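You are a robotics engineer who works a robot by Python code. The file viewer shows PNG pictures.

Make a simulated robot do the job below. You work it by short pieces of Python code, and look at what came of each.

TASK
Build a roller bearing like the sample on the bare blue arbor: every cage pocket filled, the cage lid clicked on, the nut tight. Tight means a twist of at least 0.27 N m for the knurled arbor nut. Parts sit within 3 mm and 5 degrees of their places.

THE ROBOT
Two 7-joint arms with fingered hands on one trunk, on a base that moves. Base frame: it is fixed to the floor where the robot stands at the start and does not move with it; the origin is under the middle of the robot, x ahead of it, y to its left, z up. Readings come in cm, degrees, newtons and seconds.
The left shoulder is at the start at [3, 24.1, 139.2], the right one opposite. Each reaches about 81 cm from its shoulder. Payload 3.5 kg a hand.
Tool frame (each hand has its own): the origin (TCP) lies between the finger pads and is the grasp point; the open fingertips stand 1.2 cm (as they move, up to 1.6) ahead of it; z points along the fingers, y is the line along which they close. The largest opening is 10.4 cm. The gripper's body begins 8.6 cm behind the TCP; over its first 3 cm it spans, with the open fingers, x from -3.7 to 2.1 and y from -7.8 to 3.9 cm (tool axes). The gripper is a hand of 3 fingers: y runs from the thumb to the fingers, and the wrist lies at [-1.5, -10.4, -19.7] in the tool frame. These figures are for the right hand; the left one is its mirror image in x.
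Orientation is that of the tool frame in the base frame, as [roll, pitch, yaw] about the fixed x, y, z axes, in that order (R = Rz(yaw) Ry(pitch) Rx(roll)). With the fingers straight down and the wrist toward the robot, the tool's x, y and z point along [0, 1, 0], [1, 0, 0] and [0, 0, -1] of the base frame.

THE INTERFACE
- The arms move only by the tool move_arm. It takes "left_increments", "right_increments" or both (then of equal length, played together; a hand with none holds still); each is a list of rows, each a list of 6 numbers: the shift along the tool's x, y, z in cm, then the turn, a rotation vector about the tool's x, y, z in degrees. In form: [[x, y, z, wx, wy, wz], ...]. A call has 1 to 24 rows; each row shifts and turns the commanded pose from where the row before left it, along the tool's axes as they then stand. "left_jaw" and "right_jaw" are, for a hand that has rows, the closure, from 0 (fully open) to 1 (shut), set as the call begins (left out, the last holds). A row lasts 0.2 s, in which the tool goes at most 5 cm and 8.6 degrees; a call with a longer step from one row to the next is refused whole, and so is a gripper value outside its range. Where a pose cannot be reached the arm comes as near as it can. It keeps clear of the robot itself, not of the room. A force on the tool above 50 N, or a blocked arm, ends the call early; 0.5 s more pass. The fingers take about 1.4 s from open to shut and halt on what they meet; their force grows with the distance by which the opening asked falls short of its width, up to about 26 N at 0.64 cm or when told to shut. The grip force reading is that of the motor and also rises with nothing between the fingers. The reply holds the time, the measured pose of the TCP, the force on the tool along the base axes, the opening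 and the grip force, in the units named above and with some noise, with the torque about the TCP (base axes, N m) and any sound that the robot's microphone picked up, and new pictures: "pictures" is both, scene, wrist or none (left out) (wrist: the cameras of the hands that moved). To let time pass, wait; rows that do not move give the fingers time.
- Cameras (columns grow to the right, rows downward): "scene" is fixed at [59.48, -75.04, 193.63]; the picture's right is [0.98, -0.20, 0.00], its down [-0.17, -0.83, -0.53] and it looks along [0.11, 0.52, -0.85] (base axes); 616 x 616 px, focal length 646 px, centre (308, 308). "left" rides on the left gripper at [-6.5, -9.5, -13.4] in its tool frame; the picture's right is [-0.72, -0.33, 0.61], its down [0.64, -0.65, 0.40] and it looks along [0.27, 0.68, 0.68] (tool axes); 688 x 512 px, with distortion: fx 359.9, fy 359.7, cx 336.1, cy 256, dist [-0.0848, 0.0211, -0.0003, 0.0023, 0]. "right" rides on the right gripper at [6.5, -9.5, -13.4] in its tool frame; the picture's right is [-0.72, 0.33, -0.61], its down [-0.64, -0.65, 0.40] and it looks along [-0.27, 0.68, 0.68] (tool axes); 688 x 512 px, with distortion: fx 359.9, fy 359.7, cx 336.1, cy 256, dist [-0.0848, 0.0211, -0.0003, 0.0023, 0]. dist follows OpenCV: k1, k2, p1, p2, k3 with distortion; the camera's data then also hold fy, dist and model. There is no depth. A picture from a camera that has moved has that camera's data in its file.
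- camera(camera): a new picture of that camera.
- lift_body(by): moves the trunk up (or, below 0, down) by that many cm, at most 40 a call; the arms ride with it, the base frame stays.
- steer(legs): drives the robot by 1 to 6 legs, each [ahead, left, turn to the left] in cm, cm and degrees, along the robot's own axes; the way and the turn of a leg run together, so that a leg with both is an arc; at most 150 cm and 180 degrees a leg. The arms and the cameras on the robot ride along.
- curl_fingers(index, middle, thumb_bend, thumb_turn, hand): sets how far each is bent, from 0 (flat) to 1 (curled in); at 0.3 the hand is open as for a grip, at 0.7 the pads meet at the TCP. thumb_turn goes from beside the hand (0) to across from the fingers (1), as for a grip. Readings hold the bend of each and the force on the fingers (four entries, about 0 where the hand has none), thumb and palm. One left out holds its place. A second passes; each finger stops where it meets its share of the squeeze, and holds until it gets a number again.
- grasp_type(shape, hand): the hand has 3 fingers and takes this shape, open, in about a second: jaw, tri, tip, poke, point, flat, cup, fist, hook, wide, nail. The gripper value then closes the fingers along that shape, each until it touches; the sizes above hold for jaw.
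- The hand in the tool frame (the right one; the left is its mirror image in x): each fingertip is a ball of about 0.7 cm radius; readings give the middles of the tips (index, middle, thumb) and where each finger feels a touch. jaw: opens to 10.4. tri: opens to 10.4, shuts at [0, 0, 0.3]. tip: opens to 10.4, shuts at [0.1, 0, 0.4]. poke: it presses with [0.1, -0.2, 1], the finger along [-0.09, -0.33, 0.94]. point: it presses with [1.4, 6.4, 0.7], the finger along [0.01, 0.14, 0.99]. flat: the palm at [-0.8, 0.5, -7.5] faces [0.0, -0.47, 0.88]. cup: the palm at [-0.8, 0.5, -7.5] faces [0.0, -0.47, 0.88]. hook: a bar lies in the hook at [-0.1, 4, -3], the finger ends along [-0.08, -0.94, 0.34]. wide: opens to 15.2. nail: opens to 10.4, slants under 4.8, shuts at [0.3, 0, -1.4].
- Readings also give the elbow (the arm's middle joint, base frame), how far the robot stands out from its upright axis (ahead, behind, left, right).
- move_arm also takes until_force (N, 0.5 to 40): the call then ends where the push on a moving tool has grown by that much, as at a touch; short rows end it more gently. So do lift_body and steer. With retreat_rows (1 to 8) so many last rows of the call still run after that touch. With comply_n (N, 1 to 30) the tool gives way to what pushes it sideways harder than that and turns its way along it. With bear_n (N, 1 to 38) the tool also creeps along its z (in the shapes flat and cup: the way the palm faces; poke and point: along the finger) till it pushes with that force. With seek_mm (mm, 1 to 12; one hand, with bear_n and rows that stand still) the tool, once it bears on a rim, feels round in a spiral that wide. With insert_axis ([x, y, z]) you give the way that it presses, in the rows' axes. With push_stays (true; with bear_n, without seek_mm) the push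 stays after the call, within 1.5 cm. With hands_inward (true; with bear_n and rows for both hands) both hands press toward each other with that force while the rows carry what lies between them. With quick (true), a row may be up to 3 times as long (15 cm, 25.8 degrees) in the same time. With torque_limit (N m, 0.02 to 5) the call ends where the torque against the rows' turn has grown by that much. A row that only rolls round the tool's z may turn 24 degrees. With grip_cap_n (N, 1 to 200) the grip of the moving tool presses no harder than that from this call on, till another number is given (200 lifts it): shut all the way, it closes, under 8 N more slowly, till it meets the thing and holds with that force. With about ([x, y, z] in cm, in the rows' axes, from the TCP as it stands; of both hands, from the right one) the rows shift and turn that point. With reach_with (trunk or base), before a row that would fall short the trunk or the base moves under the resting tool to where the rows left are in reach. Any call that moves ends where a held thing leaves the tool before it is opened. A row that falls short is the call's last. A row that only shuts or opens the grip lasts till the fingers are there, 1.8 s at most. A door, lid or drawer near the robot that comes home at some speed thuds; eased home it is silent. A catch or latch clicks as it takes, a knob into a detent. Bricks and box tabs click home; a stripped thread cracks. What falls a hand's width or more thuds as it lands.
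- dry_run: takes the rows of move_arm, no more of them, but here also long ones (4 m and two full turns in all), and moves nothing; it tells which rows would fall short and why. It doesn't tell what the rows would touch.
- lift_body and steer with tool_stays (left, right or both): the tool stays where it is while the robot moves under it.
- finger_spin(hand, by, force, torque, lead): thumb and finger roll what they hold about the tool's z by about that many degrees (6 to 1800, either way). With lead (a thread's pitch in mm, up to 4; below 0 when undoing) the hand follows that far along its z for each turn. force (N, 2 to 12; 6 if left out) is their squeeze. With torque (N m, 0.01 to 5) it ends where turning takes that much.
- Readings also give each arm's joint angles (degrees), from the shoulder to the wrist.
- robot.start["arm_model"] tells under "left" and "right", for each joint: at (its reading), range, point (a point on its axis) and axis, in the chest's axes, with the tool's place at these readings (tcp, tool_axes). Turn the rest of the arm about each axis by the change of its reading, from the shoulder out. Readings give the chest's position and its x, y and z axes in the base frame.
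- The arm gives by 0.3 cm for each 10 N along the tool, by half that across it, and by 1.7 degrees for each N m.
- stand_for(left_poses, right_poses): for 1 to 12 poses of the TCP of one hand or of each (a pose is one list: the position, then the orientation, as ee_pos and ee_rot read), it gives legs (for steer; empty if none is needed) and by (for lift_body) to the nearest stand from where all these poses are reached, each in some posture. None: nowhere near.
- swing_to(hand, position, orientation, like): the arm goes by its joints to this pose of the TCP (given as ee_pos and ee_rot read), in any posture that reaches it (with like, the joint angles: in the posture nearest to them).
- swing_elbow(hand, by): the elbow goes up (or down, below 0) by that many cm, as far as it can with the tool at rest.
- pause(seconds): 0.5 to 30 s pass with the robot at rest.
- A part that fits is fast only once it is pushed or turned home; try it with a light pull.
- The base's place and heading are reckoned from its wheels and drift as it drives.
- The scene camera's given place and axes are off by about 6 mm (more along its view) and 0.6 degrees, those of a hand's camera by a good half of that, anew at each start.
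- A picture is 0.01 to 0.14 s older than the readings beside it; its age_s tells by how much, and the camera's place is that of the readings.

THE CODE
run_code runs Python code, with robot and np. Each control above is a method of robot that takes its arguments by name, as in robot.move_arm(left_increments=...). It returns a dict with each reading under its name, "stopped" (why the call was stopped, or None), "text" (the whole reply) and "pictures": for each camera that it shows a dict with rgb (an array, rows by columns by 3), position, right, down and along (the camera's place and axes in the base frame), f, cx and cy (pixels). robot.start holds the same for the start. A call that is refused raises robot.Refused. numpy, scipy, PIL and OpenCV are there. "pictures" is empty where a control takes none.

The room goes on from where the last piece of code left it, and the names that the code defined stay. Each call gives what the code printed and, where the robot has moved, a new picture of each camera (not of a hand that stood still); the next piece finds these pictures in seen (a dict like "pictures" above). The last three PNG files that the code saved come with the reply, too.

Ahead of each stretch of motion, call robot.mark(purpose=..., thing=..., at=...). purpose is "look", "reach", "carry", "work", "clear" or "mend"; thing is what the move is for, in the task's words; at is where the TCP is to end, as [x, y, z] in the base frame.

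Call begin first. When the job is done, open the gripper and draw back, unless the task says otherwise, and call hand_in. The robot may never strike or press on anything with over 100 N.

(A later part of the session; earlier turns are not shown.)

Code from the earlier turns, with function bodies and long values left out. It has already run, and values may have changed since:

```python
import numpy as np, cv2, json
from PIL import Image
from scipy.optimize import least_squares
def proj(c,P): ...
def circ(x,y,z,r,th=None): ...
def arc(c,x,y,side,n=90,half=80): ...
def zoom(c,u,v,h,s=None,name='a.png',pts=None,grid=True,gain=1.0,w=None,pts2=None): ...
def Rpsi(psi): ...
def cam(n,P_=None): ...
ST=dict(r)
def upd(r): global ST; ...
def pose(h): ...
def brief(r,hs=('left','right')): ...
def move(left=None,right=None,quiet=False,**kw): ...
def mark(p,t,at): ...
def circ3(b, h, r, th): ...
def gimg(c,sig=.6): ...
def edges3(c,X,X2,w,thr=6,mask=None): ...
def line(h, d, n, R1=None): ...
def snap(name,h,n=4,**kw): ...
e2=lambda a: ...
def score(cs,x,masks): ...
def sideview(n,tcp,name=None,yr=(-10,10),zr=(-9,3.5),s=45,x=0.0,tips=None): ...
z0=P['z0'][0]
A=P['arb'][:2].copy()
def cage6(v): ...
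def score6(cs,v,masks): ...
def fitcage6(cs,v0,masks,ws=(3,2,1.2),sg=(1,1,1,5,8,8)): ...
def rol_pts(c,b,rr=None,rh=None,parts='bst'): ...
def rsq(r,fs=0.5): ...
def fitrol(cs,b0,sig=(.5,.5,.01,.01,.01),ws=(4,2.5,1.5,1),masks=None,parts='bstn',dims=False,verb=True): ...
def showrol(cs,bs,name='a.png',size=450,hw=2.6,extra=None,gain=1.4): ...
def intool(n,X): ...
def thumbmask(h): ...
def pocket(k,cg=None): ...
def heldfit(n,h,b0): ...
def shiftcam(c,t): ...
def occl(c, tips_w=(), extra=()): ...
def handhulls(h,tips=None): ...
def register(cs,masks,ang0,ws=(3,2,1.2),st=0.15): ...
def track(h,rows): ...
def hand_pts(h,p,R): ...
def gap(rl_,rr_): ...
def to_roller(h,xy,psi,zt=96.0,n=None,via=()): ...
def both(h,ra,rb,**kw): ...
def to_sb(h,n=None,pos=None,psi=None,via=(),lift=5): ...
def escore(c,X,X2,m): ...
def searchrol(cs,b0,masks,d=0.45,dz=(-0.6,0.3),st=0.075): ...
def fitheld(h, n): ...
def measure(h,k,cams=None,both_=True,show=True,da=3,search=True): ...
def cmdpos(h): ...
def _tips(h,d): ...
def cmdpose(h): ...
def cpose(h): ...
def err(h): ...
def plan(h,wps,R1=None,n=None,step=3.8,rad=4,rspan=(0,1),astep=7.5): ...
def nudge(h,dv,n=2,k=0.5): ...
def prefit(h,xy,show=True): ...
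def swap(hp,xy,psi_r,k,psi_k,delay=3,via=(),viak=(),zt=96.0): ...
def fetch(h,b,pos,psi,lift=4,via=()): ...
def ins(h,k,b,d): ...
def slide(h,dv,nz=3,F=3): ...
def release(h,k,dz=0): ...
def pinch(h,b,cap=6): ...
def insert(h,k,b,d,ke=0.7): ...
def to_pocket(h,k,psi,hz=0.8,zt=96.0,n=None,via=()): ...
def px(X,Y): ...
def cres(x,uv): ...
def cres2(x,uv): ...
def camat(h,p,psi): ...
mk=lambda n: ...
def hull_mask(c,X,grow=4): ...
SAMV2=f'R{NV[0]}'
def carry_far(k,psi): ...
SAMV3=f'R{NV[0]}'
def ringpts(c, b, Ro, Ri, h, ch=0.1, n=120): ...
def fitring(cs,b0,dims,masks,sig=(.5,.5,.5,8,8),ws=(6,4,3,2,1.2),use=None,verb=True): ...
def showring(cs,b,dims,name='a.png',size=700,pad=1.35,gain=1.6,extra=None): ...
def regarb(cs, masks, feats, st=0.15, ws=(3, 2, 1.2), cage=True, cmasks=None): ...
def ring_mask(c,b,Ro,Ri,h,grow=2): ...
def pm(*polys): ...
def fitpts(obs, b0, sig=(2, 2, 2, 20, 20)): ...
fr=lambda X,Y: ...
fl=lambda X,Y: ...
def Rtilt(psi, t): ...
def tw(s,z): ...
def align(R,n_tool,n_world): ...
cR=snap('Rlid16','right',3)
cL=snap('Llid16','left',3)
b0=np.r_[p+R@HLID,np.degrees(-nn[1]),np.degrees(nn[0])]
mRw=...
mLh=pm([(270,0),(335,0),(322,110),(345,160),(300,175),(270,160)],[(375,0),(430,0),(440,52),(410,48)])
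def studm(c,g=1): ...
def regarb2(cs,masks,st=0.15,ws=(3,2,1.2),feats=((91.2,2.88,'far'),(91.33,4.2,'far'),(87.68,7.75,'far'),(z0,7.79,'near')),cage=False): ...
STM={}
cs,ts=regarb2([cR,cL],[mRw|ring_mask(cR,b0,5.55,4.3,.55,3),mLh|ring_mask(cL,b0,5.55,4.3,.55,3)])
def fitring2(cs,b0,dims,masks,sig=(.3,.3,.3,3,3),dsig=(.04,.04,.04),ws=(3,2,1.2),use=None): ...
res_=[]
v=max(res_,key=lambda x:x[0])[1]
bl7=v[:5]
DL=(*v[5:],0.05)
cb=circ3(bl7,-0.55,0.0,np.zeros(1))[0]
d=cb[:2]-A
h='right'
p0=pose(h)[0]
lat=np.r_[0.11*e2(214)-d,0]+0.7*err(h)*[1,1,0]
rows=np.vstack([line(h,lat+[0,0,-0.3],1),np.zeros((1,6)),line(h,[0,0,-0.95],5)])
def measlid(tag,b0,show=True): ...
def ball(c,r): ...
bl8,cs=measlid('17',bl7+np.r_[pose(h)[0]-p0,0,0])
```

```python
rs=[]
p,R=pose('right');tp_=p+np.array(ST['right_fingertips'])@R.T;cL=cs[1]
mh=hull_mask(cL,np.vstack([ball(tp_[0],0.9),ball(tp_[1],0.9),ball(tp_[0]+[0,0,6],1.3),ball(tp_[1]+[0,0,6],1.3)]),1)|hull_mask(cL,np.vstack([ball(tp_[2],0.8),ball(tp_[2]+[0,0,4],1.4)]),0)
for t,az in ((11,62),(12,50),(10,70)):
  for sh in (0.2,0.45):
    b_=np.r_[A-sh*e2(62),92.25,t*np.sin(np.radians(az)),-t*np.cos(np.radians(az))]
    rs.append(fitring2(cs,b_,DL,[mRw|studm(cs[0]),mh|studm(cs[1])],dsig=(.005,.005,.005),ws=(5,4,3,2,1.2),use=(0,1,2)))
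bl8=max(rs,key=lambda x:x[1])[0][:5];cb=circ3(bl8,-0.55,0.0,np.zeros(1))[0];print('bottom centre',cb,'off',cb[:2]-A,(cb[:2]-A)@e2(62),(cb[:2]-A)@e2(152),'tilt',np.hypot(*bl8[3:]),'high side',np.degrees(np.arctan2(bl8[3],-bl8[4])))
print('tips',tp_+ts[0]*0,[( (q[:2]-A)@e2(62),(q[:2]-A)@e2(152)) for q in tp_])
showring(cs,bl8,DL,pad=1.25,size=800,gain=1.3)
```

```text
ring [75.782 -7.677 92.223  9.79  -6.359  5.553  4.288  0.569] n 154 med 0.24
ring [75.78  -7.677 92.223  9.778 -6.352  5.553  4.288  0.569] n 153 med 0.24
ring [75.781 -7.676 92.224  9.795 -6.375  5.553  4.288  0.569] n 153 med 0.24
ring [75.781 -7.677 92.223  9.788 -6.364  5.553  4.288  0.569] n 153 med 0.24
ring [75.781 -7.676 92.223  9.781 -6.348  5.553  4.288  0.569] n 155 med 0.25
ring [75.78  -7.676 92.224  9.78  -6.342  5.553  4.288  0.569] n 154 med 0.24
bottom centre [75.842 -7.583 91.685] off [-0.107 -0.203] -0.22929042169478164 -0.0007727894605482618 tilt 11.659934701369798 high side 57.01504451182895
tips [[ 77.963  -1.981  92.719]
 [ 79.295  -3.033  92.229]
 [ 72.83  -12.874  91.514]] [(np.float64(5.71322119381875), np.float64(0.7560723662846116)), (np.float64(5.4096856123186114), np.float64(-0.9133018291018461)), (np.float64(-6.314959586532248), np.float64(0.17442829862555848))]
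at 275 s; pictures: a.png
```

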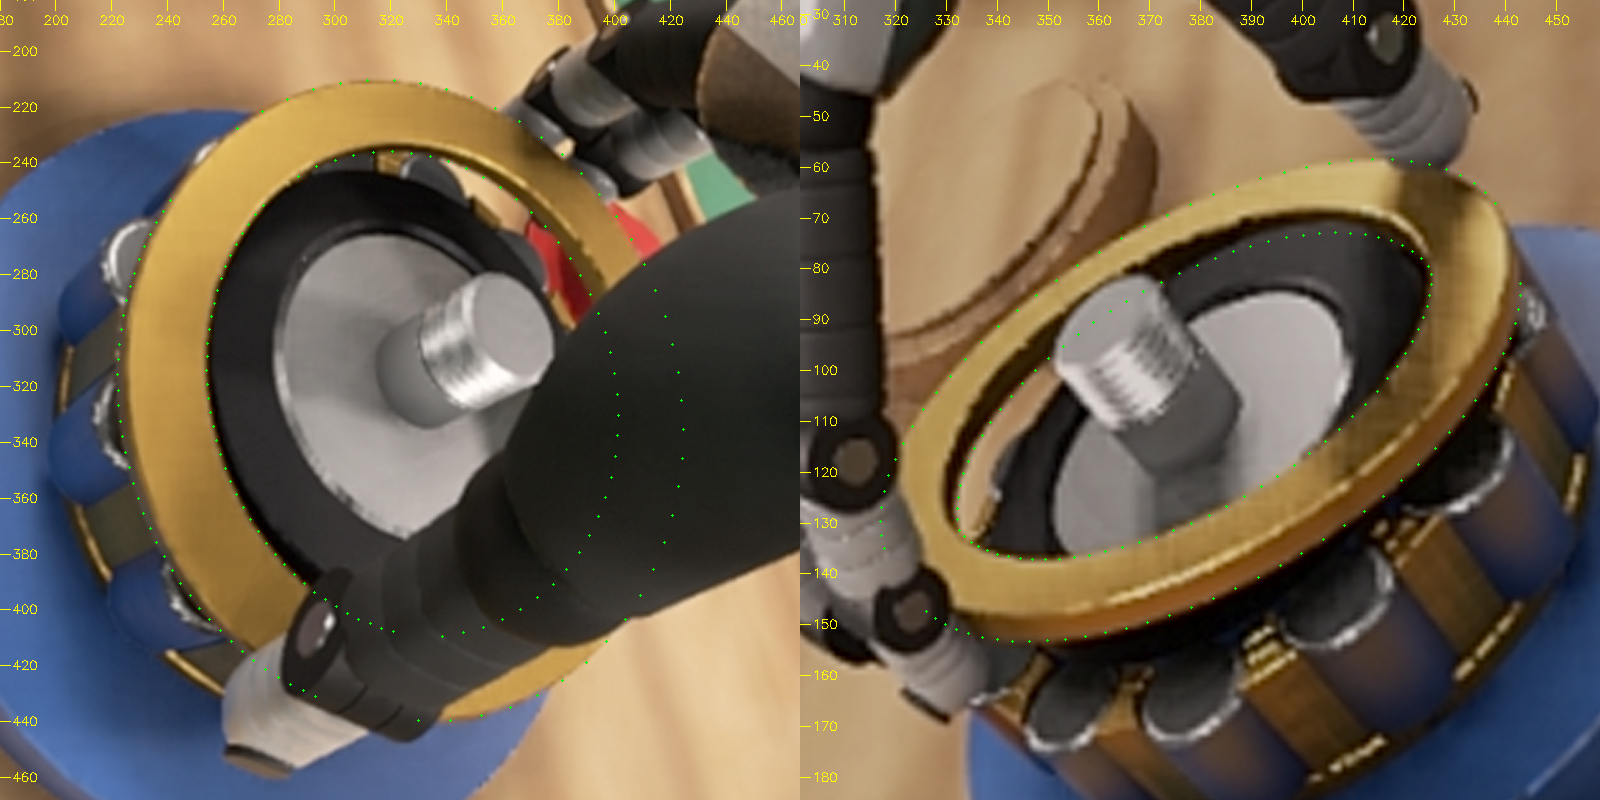

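```python
h='right';p0=pose(h)[0];print(err(h))
mark('carry','cage lid',p0+[0,0,-1.0])
r=move(right=line(h,np.r_[0.12*e2(62),-0.95],5),until_force=7);print(pose(h)[0]-p0)
t=6;bl9,cs=measlid('18',np.r_[A-0.18*e2(62),91.75,t*np.sin(np.radians(57)),-t*np.cos(np.radians(57))])
```

```text
[-0.124 -0.253  0.084]
t 276.8 stopped: None
  right [75.32 -8.29 91.19] rot [179.3, -1.4, 152.3] F [-1.1, -2.2, 3.4] T [-0.28, 0.16, -0.02] w 11.23 gf 7.5 ff [1.3, 2.6, 0.0, 0.1, 6.8, 0.1]
     tips [[0.57, 7.04, -0.53], [-1.13, 6.64, -0.13], [-0.02, -5.27, 0.39]] q [36.4, 14.8, -48.4, 93.7, 32.5, -66.9, 5.2] el [59.89, -43.32, 105.9]
  > right_touch: [[0.58, 6.39, -0.99], [-0.97, 6.27, -0.77], [-0.03, -4.64, 0.04]]
  > right joints allow a turn about the tool's z of: [70.0, -90.0]
[ 0.1   0.19 -0.84]
reg [ 0.098  0.008 -0.067] [13, 0, 1, 42, 9] 0.27
reg [ 0.041 -0.109 -0.014] [25, 0, 5, 65, 14] 0.22
ring [75.842 -7.603 91.89   6.83  -3.95   5.553  4.287  0.569] n 152 med 0.25
ring [75.841 -7.603 91.89   6.825 -3.937  5.553  4.288  0.569] n 152 med 0.25
ring [75.841 -7.603 91.89   6.816 -3.935  5.553  4.288  0.569] n 152 med 0.25
bottom centre [75.88  -7.538 91.345] off [-0.069 -0.157] tilt 7.889945035222094 high side 59.95820451001372
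at 277 s; pictures: scene, right, a.png
```

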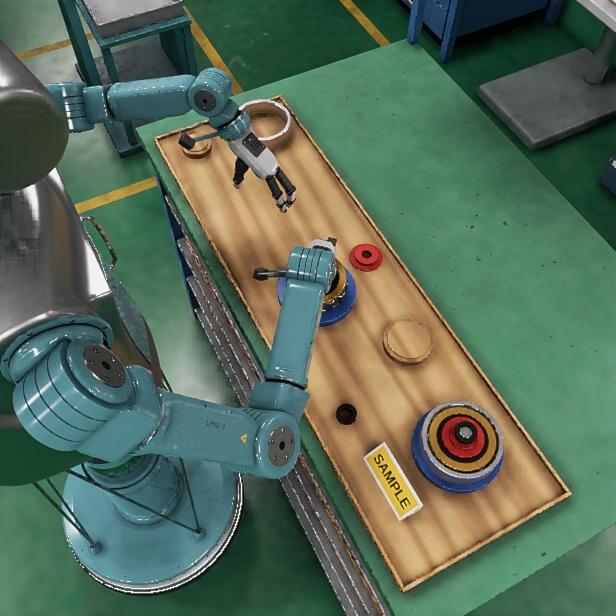

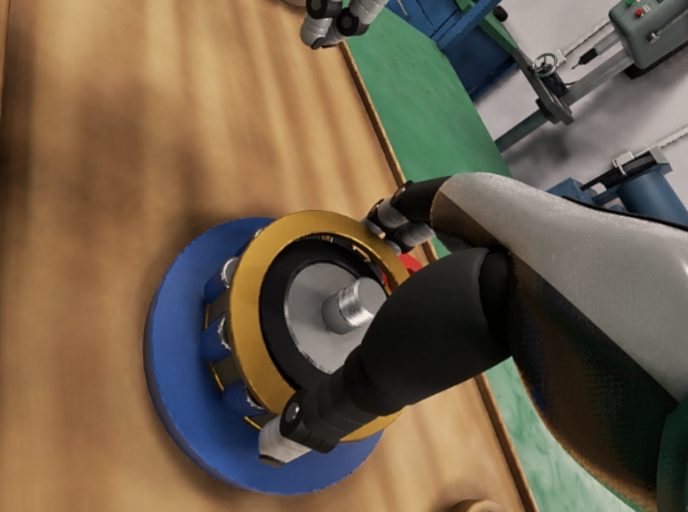

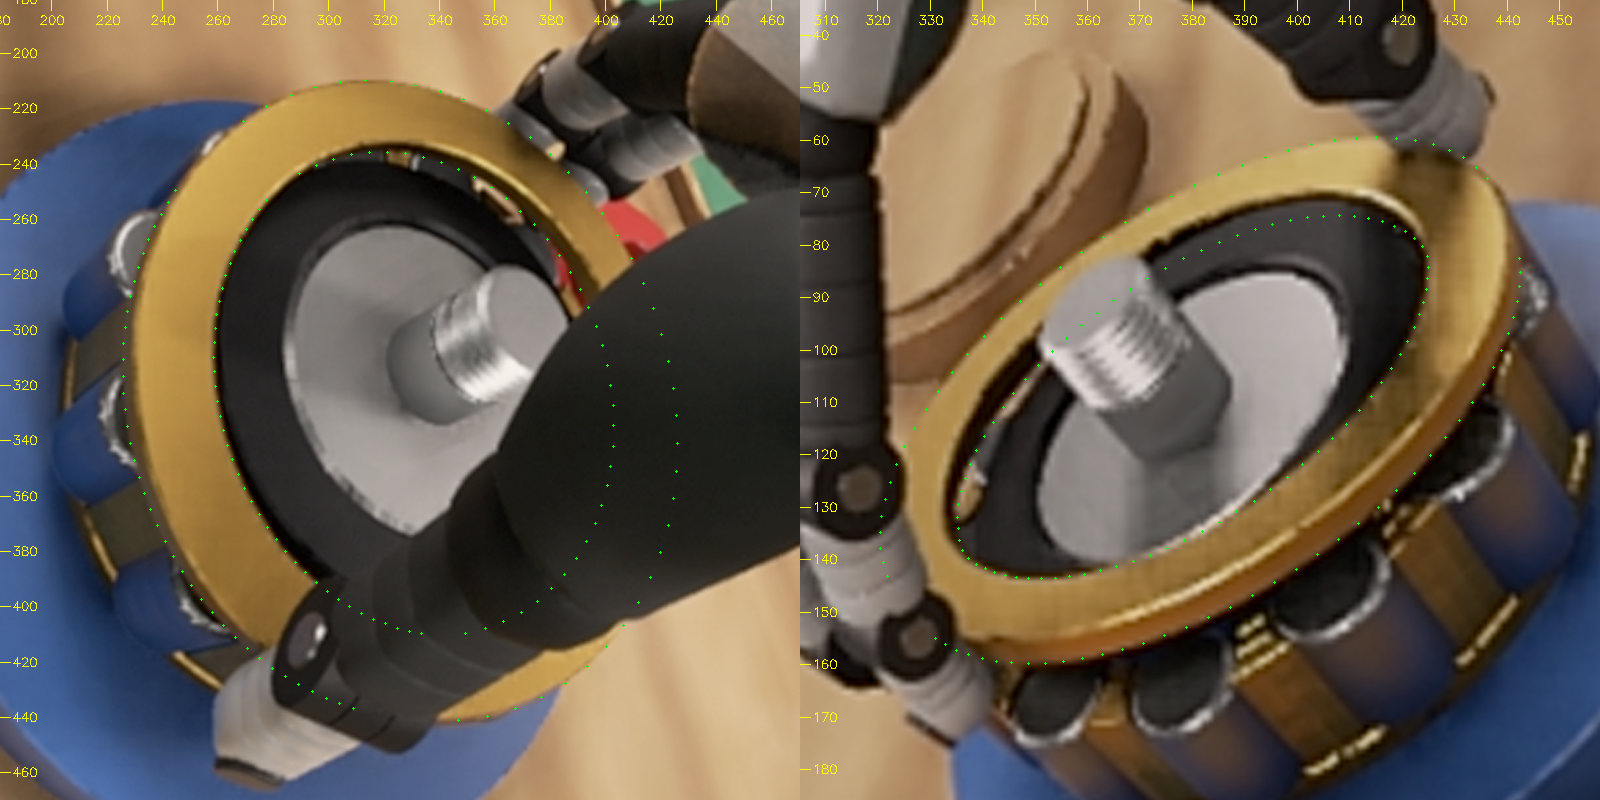

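```python
mark('carry','cage lid',pose('right')[0])
r=upd(robot.curl_fingers(index=0.14,middle=0.14,hand='right'));brief(r,('right',));print([l for l in r['text'].split('\n') if 'sound' in l.lower() or 'hear' in l.lower()])
bl9,cs=measlid('19',np.r_[A-0.08*e2(62),91.25,1,-0.5])
```

```text
t 278.1 stopped: None
  right [75.39 -8.1  91.13] rot [178.8, -1.4, 152.3] F [-0.7, -1.0, -0.1] T [0.04, 0.02, 0.02] w 11.65 gf 0.3 ff [0.0, 0.0, 0.1, 0.1, 0.2, 0.0]
     tips [[0.75, 7.7, -1.0], [-1.05, 7.75, -0.45], [-0.13, -5.32, 0.38]] q [36.0, 14.9, -48.4, 93.7, 32.4, -66.1, 5.1] el [59.66, -43.55, 106.02]
  > left_mean force: [-0.05, 0.02, 0.05]
  > right_mean force: [-0.32, -0.54, 0.78]
  > right_touch: [-, -, [-0.07, -4.55, -0.36]]
[]
reg [ 0.08  -0.051 -0.139] [13, 0, 0, 46, 9] 0.25
reg [ 0.046 -0.103 -0.024] [16, 0, 4, 64, 12] 0.22
ring [76.01  -7.369 91.291 -0.224  0.14   5.551  4.289  0.568] n 169 med 0.27
ring [76.009 -7.369 91.292 -0.22   0.132  5.551  4.289  0.568] n 169 med 0.28
ring [76.009 -7.369 91.291 -0.218  0.16   5.551  4.289  0.568] n 169 med 0.27
bottom centre [76.008 -7.371 90.741] off [0.06 0.01] tilt 0.26407042600643804 high side -122.03364694148625
at 278 s; pictures: scene, right, a.png
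```

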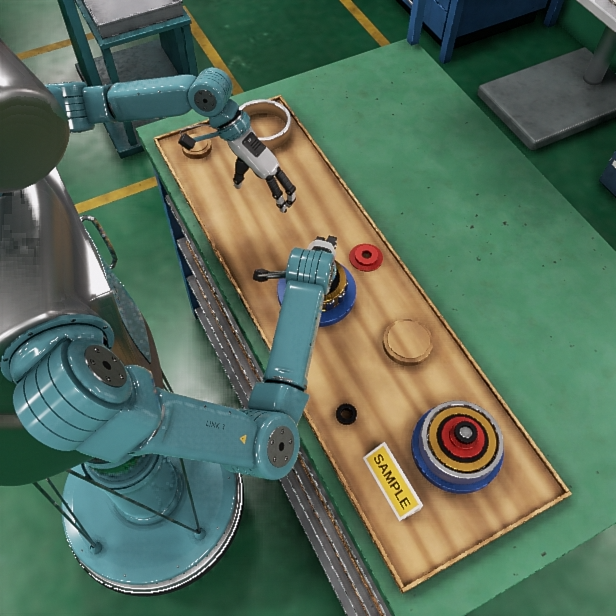

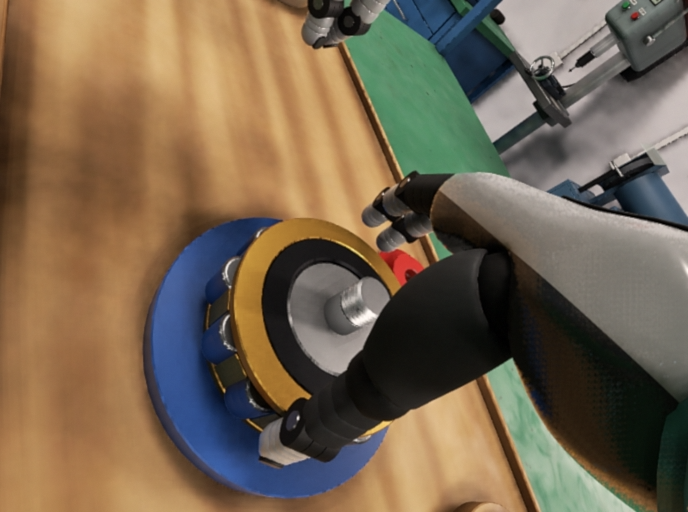

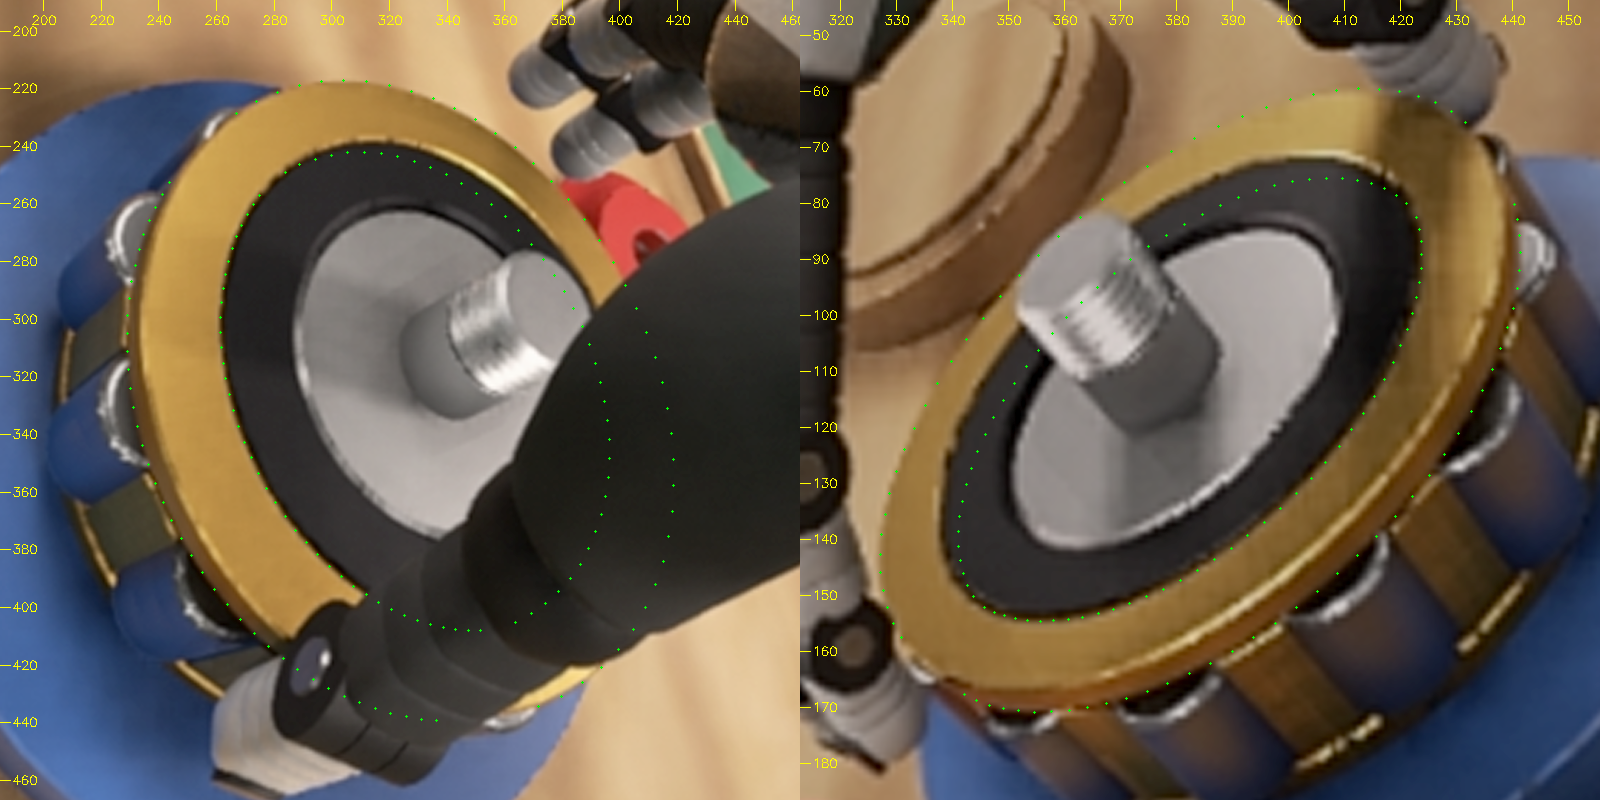

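```python
h='right';p,R=pose(h);Rq=Rpsi(61);tg=np.r_[A+0.12*e2(151)+0.0*e2(61),93.0]
mark('reach','cage lid',tg)
r=move(right=plan(h,[p+np.r_[-0.15*e2(62),2.0]],Rq,n=2),quiet=True)
r=move(right=np.vstack([plan(h,[tg],Rq,n=3),np.zeros((2,6))]),right_jaw=0.44,grip_cap_n=200)
p,R=pose(h);tp_=p+np.array(ST['right_fingertips'])@R.T;print(tp_,np.linalg.norm(tp_[:,:2]-A,axis=1),err(h))
```

```text
t 280.6 stopped: None
  right [75.76 -7.4  92.94] rot [180.0, 0.1, 150.9] F [0.3, -1.3, -0.1] T [-0.02, 0.03, 0.02] w 8.08 gf 0.1 ff [0.0, 0.1, 0.0, 0.0, 0.1, 0.1]
     tips [[0.7, 4.11, 0.59], [-1.01, 4.34, 0.34], [0.14, -3.6, 0.44]] q [38.5, 12.9, -48.7, 94.1, 30.2, -70.6, 7.8] el [60.39, -41.84, 106.4]
  > left_mean force: [-0.23, -0.21, -0.2]
  > right_mean force: [-0.03, -0.04, -0.26]
  > right joints allow a turn about the tool's z of: [70.0, -90.0]
[[ 77.148  -3.469  92.349]
 [ 78.754  -4.099  92.602]
 [ 73.888 -10.478  92.5  ]] [4.091 4.317 3.72 ] [-0.167  0.037 -0.019]
at 281 s; pictures: scene, right
```

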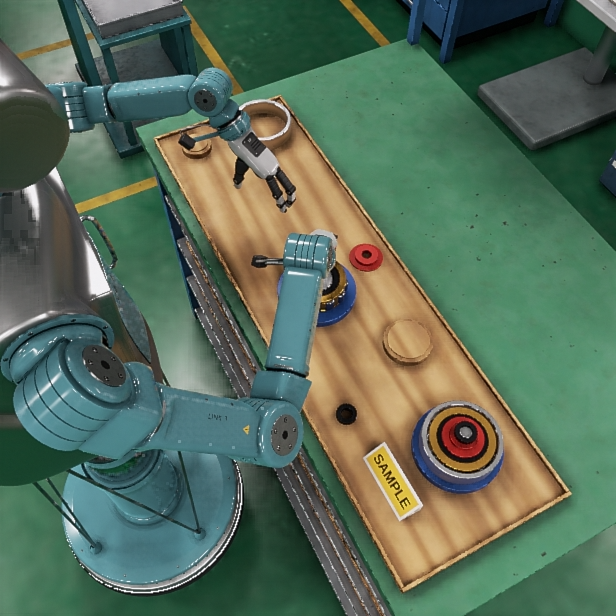

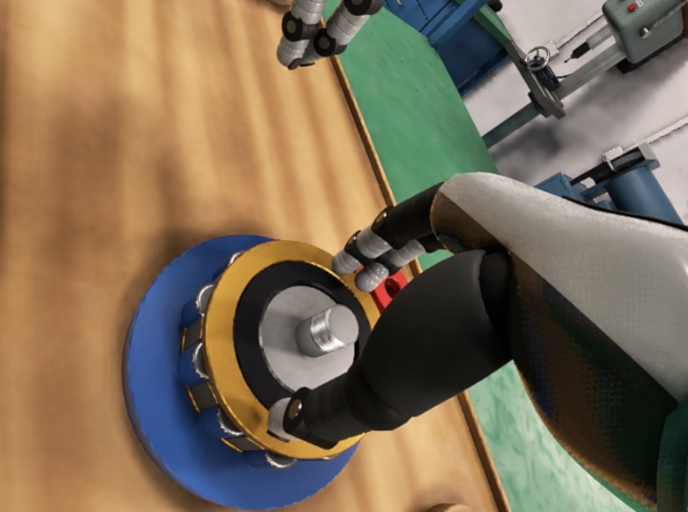

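```python
r=upd(robot.pause(seconds=0.5));brief(r,('right',));print(r['right_bend'],r['right_shape'])
p,R=pose(h);tp_=p+np.array(ST['right_fingertips'])@R.T;print(tp_,np.linalg.norm(tp_[:,:2]-A,axis=1),err(h))
```

```text
t 281.1 stopped: None
  right [75.76 -7.41 92.93] rot [180.0, 0.1, 150.9] F [-0.4, -0.5, 0.5] T [-0.02, 0.02, 0.0] w 8.55 gf 0.1 ff [0.1, 0.1, 0.1, 0.1, 0.0, 0.0]
     tips [[0.54, 4.84, 0.38], [-1.1, 4.91, 0.37], [-0.05, -5.03, 0.31]] q [38.5, 12.9, -48.7, 94.1, 30.2, -70.6, 7.8] el [60.46, -42.15, 106.61]
  > left_mean force: [0.1, -0.31, -0.17]
  > right_mean force: [0.07, -0.2, 0.34]
[0.37, 0.37, 0.37, 0.98] wide
[[ 77.643  -2.919  92.549]
 [ 79.11   -3.655  92.562]
 [ 73.358 -11.83   92.62 ]] [4.773 4.886 5.149] [-0.075 -0.087 -0.059]
at 281 s; pictures: scene, right
```

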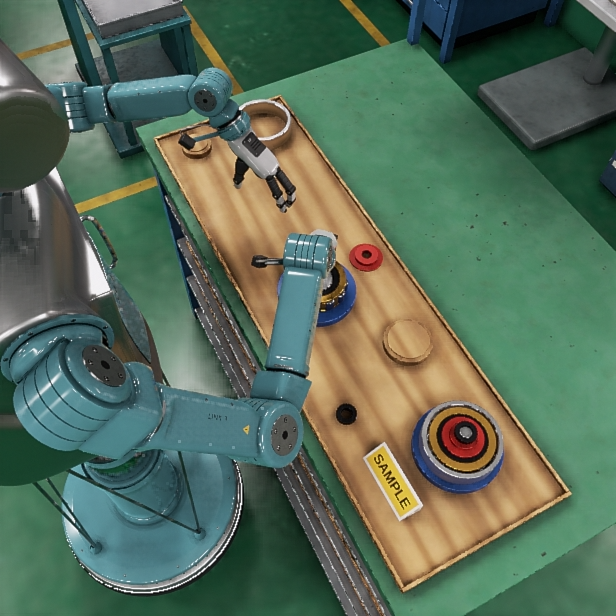

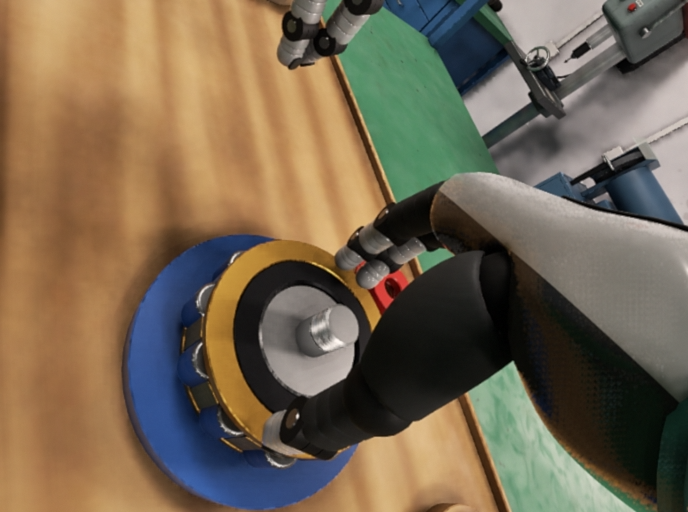

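```python
def sounds(r): return [l for l in r['text'].split('\n') if any(w in l.lower() for w in ('sound','hear','click','microphone','thud'))]
p0=pose(h)[0];mark('work','cage lid',p0+[0,0,-1.2])
rows=np.vstack([line(h,np.r_[0.1*e2(61),-0.45],1),line(h,[0,0,-1.8],10)])
r=move(right=rows,until_force=25);print(pose(h)[0]-p0,sounds(r))
p,R=pose(h);tp_=p+np.array(ST['right_fingertips'])@R.T;print(tp_,np.linalg.norm(tp_[:,:2]-A,axis=1),err(h))
cL=snap('Lpress1','left',3);zoom(cL,385,110,85,gain=1.3);
```

```text
t 284.1 stopped: stopped in row 11 (right hand): the force on the tool changed by as much as was asked; the commanded pose now lies on the row's line, as far along as the tool got
  right [76.04 -6.95 92.27] rot [178.5, 0.7, 150.8] F [-1.0, -2.4, 2.5] T [-0.22, 0.14, 0.04] w 8.8 gf 0.0 ff [0.1, 0.0, 0.1, 0.0, 4.6, 0.1]
     tips [[0.61, 4.97, 0.42], [-1.14, 5.2, 0.5], [-0.1, -5.21, 0.23]] q [37.7, 12.7, -48.8, 93.1, 29.0, -67.9, 7.3] el [60.11, -42.04, 106.24]
  > right_touch: [-, -, [-0.19, -5.55, 0.87]]
  > right joints allow a turn about the tool's z of: [70.0, -90.0]
  > heard: snap
  > stopped in row 11 (right hand): the force on the tool changed by as much as was asked; the commanded pose now lies on the row's line, as far along as the tool got
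[ 0.28  0.46 -0.66] ['heard: snap']
[[ 77.94   -2.308  91.973]
 [ 79.581  -2.959  91.92 ]
 [ 73.593 -11.542  91.905]] [5.45  5.722 4.782] [-0.014  0.019  0.16 ]
at 284 s; pictures: scene, right, a.png
```

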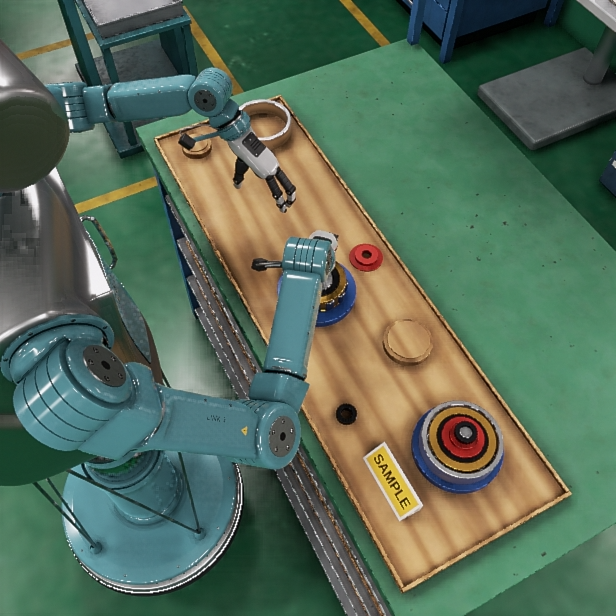

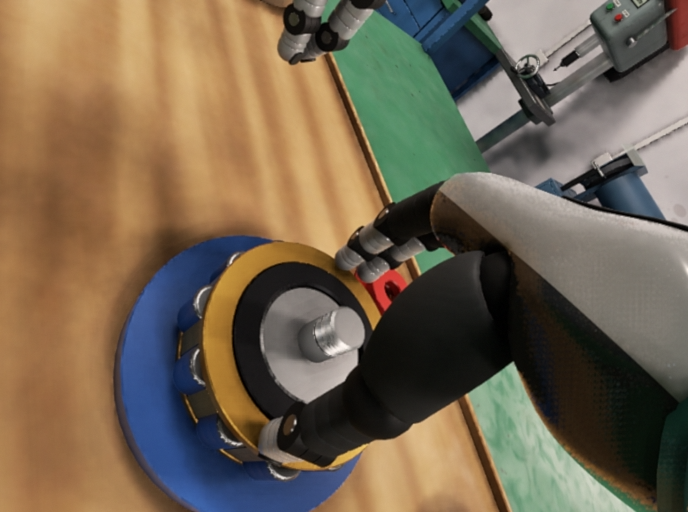

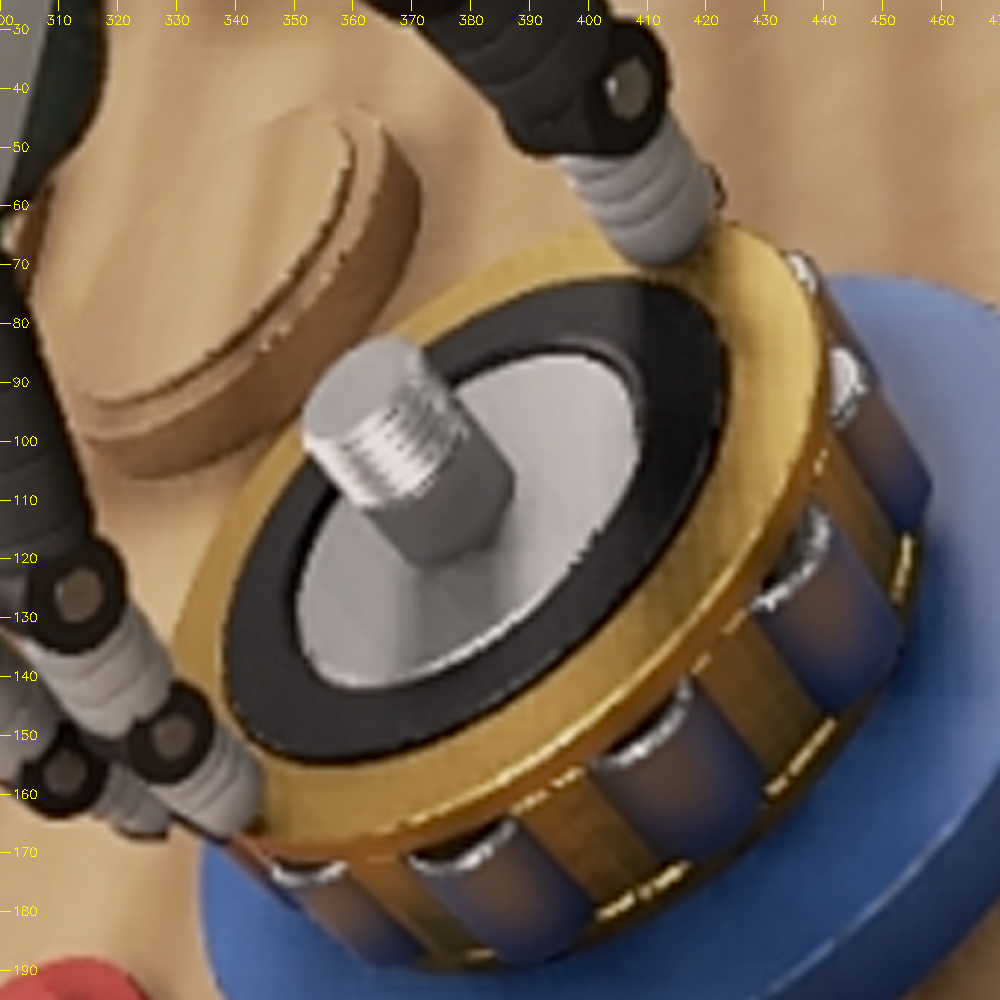

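```python
mRw_=mRw.copy();mRw=mRw|pm([(333,240),(375,205),(400,270),(362,288)],[(255,410),(300,395),(330,470),(255,470)])
bl10,cs=measlid('20',np.r_[A,91.2,0,0])
c=cam(SAMV2);c3=cam(SAMV3)
```

```text
reg [ 0.136 -0.005 -0.158] [13, 0, 0, 30, 12] 0.2
reg [ 0.042 -0.078 -0.035] [12, 0, 10, 64, 15] 0.21
ring [75.972 -7.381 91.196 -0.347  0.201  5.55   4.289  0.568] n 148 med 0.44
ring [75.968 -7.381 91.2   -0.394  0.319  5.55   4.29   0.568] n 152 med 0.4
ring [75.967 -7.376 91.196 -0.424  0.241  5.55   4.289  0.568] n 148 med 0.42
bottom centre [75.965 -7.384 90.65 ] off [ 0.016 -0.004] tilt 0.5071343967056626 high side -128.9365808359314
at 284 s; pictures: a.png
```

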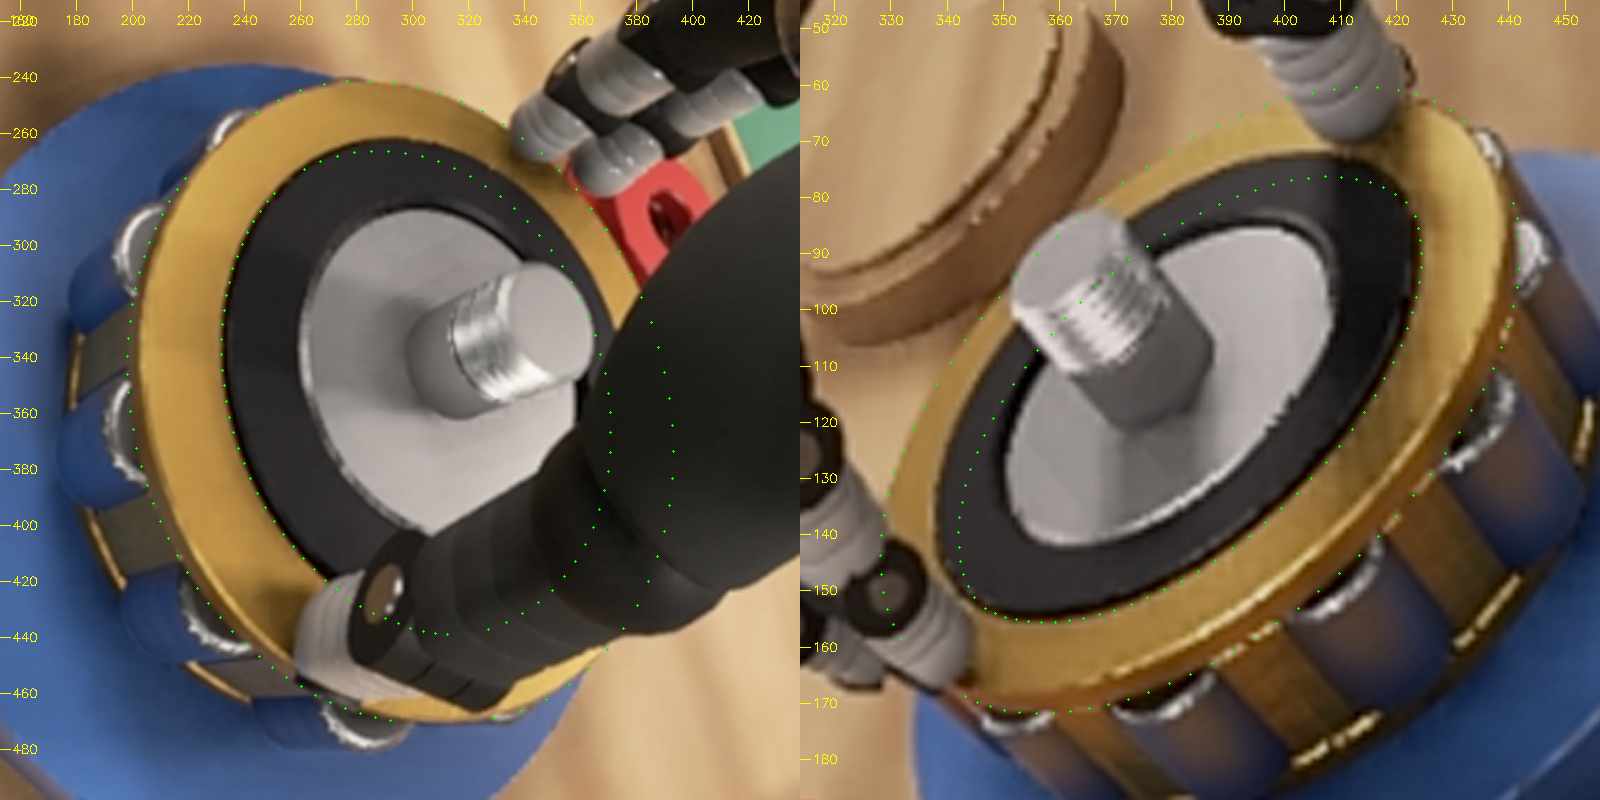

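```python
h='right';p,R=pose(h);Rg=Rtilt(57,-2.5);HL=np.array([-0.05,1.1,-0.9]);tg=np.r_[A,91.18]-Rg@HL
mark('reach','cage lid',tg)
r=move(right=line(h,[0,0,0.7],1),quiet=True)
rows=plan(h,[np.r_[tg[:2],92.7],tg],Rg,n=7,rad=1.0,rspan=(0,.5))
r=move(right=np.vstack([rows[:3],np.zeros((1,6)),rows[3:]]),right_jaw=0.03,quiet=True);print(r['stopped'],pose(h)[0]-tg,r['right_fingertips'],r['right_ft_force'])
r=move(right=np.zeros((1,6)),right_jaw=0.6,grip_cap_n=7.5)
cL0=snap('Lpull0','left',3);zoom(cL0,385,110,85,gain=1.3);
```

```text
None [-0.147 -0.052  0.041] [[0.56, 7.98, -1.17], [-1.12, 7.98, -1.1], [0.02, -8.11, -1.34]] [-0.5, 0.4, 0.1]
t 291.9 stopped: None
  right [75.28 -8.17 90.52] rot [-178.1, 0.0, 147.2] F [2.4, 5.3, 0.2] T [0.0, -0.03, 0.02] w 12.6 gf 7.3 ff [3.1, 2.0, 0.0, 0.0, 0.0, 0.0]
     tips [[0.59, 6.93, -0.51], [-1.04, 7.2, -0.53], [-0.03, -5.71, 0.03]] q [36.1, 12.5, -49.2, 93.0, 26.3, -70.3, 11.1] el [59.51, -41.96, 105.82]
  > left_mean force: [0.03, -0.02, 0.13]
  > right_mean force: [1.76, 2.85, 0.54]
  > right_touch: [[0.61, 6.47, -0.79], [-1.08, 6.77, -0.22], -]
  > right joints allow a turn about the tool's z of: [70.0, -90.0]
at 293 s; pictures: scene, right, a.png
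```

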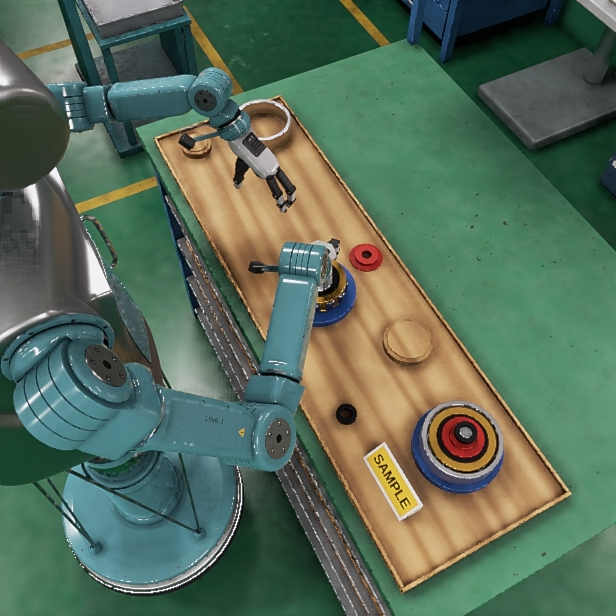

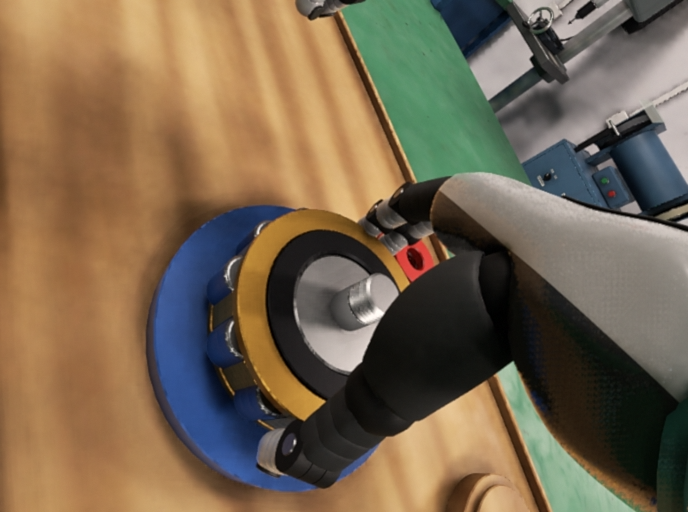

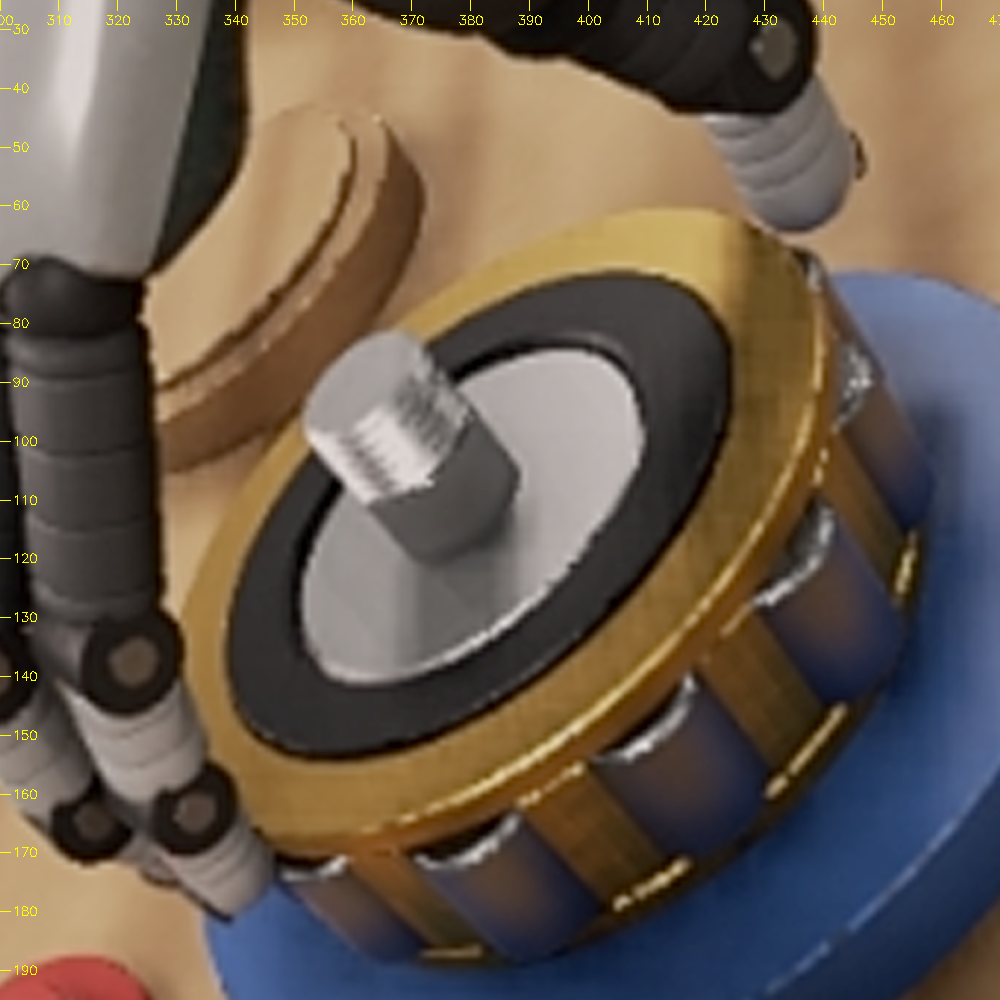

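```python
r=move(right=np.vstack([line(h,np.r_[0.35*e2(57),-0.1],2),np.zeros((4,6))]),right_jaw=0.6,grip_cap_n=9.5)
if r['right_finger forces'][4]>3:
    mark('work','cage lid',pose(h)[0]+[0,0,0.4]);p0=pose(h)[0];F0=np.array(r['right_mean force'])
    r=move(right=np.vstack([line(h,[0,0,0.42],3),np.zeros((3,6))]));print('rise',pose(h)[0]-p0,'dF',np.array(r['right_mean force'])-F0,sounds(r))
    cL1=snap('Lpull1','left',3)
    Image.fromarray(np.hstack([zoom(c,388,120,72,s=800/144,name=None,gain=1.3)[:800,:800] for c in (cL0,cL1)])).save('a.png')
```

```text
t 297.1 stopped: None
  right [75.5  -7.75 90.32] rot [-178.1, -0.1, 147.2] F [1.5, 1.3, 2.1] T [0.11, -0.04, -0.02] w 12.13 gf 9.7 ff [3.0, 1.7, 0.0, 0.0, 1.9, 0.0]
     tips [[0.54, 6.69, -0.32], [-1.14, 6.99, -0.34], [0.01, -5.49, 0.03]] q [36.4, 11.9, -49.3, 91.8, 26.2, -69.8, 10.9] el [59.62, -41.86, 105.88]
  > left_mean force: [0.14, -0.17, -0.07]
  > right_mean force: [1.31, 1.8, 2.16]
  > right_touch: [[0.55, 6.24, -0.93], [-1.11, 6.45, -0.28], [-0.01, -4.86, -0.26]]
  > right joints allow a turn about the tool's z of: [70.0, -90.0]
at 297 s; pictures: scene, right
```

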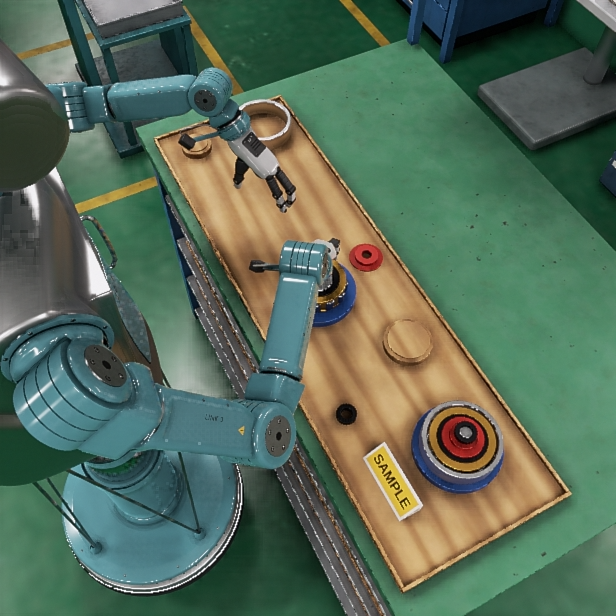

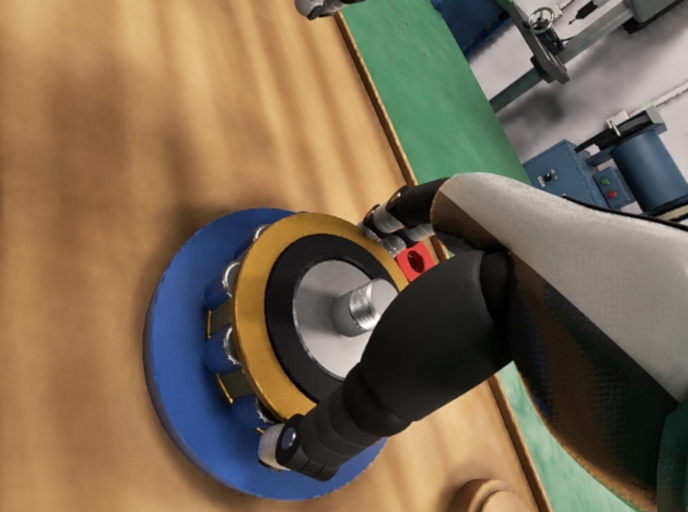

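```python
r=move(right=np.zeros((1,6)),right_jaw=0.6,grip_cap_n=15)
if r['right_finger forces'][4]>3:
    cL0=snap('Lpull0','left',3)
    mark('work','cage lid',pose(h)[0]+[0,0,0.4]);p0=pose(h)[0];F0=np.array(r['right_mean force'])
    r=move(right=np.vstack([line(h,[0,0,0.42],3),np.zeros((3,6))]));print('rise',pose(h)[0]-p0,'dF',np.array(r['right_mean force'])-F0,sounds(r))
    cL1=snap('Lpull1','left',3)
    Image.fromarray(np.hstack([zoom(c,388,120,72,s=800/144,name=None,gain=1.3)[:800,:800] for c in (cL0,cL1)])).save('a.png')
```

```text
t 297.9 stopped: None
  right [75.5  -7.75 90.34] rot [-178.0, 0.1, 147.3] F [1.3, 2.3, 3.3] T [-0.02, 0.01, 0.09] w 12.05 gf 14.7 ff [7.1, 3.4, 0.0, 0.0, 7.8, 0.0]
     tips [[0.63, 6.61, -0.29], [-1.06, 6.91, -0.3], [0.04, -5.35, 0.21]] q [36.5, 11.9, -49.3, 91.8, 26.3, -69.9, 10.8] el [59.69, -41.86, 106.07]
  > left_mean force: [-0.08, -0.33, -0.16]
  > right_mean force: [1.48, 2.25, 2.94]
  > right_touch: [[0.62, 6.26, -0.78], [-1.04, 6.42, -0.28], [0.04, -4.81, -0.27]]
  > right joints allow a turn about the tool's z of: [70.0, -90.0]
t 299.2 stopped: None
  right [75.43 -7.88 90.5 ] rot [-177.8, 0.0, 147.2] F [1.6, 3.4, -2.3] T [0.06, -0.05, 0.03] w 11.87 gf 14.8 ff [8.3, 3.7, 0.0, 0.0, 8.3, 0.1]
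     tips [[0.76, 6.54, -0.25], [-1.15, 6.97, -0.2], [0.04, -5.35, 0.21]] q [36.6, 11.9, -49.2, 92.0, 26.4, -70.4, 10.8] el [59.54, -41.91, 106.03]
  > left_mean force: [0.18, -0.14, -0.05]
  > right_mean force: [1.69, 3.16, -2.74]
  > right_touch: [[0.62, 6.17, -0.62], [-1.12, 6.43, -0.19], [0.01, -4.85, -0.26]]
  > right joints allow a turn about the tool's z of: [70.0, -90.0]
rise [-0.07 -0.13  0.16] dF [ 0.21  0.91 -5.68] []
at 299 s; pictures: scene, a.png
```

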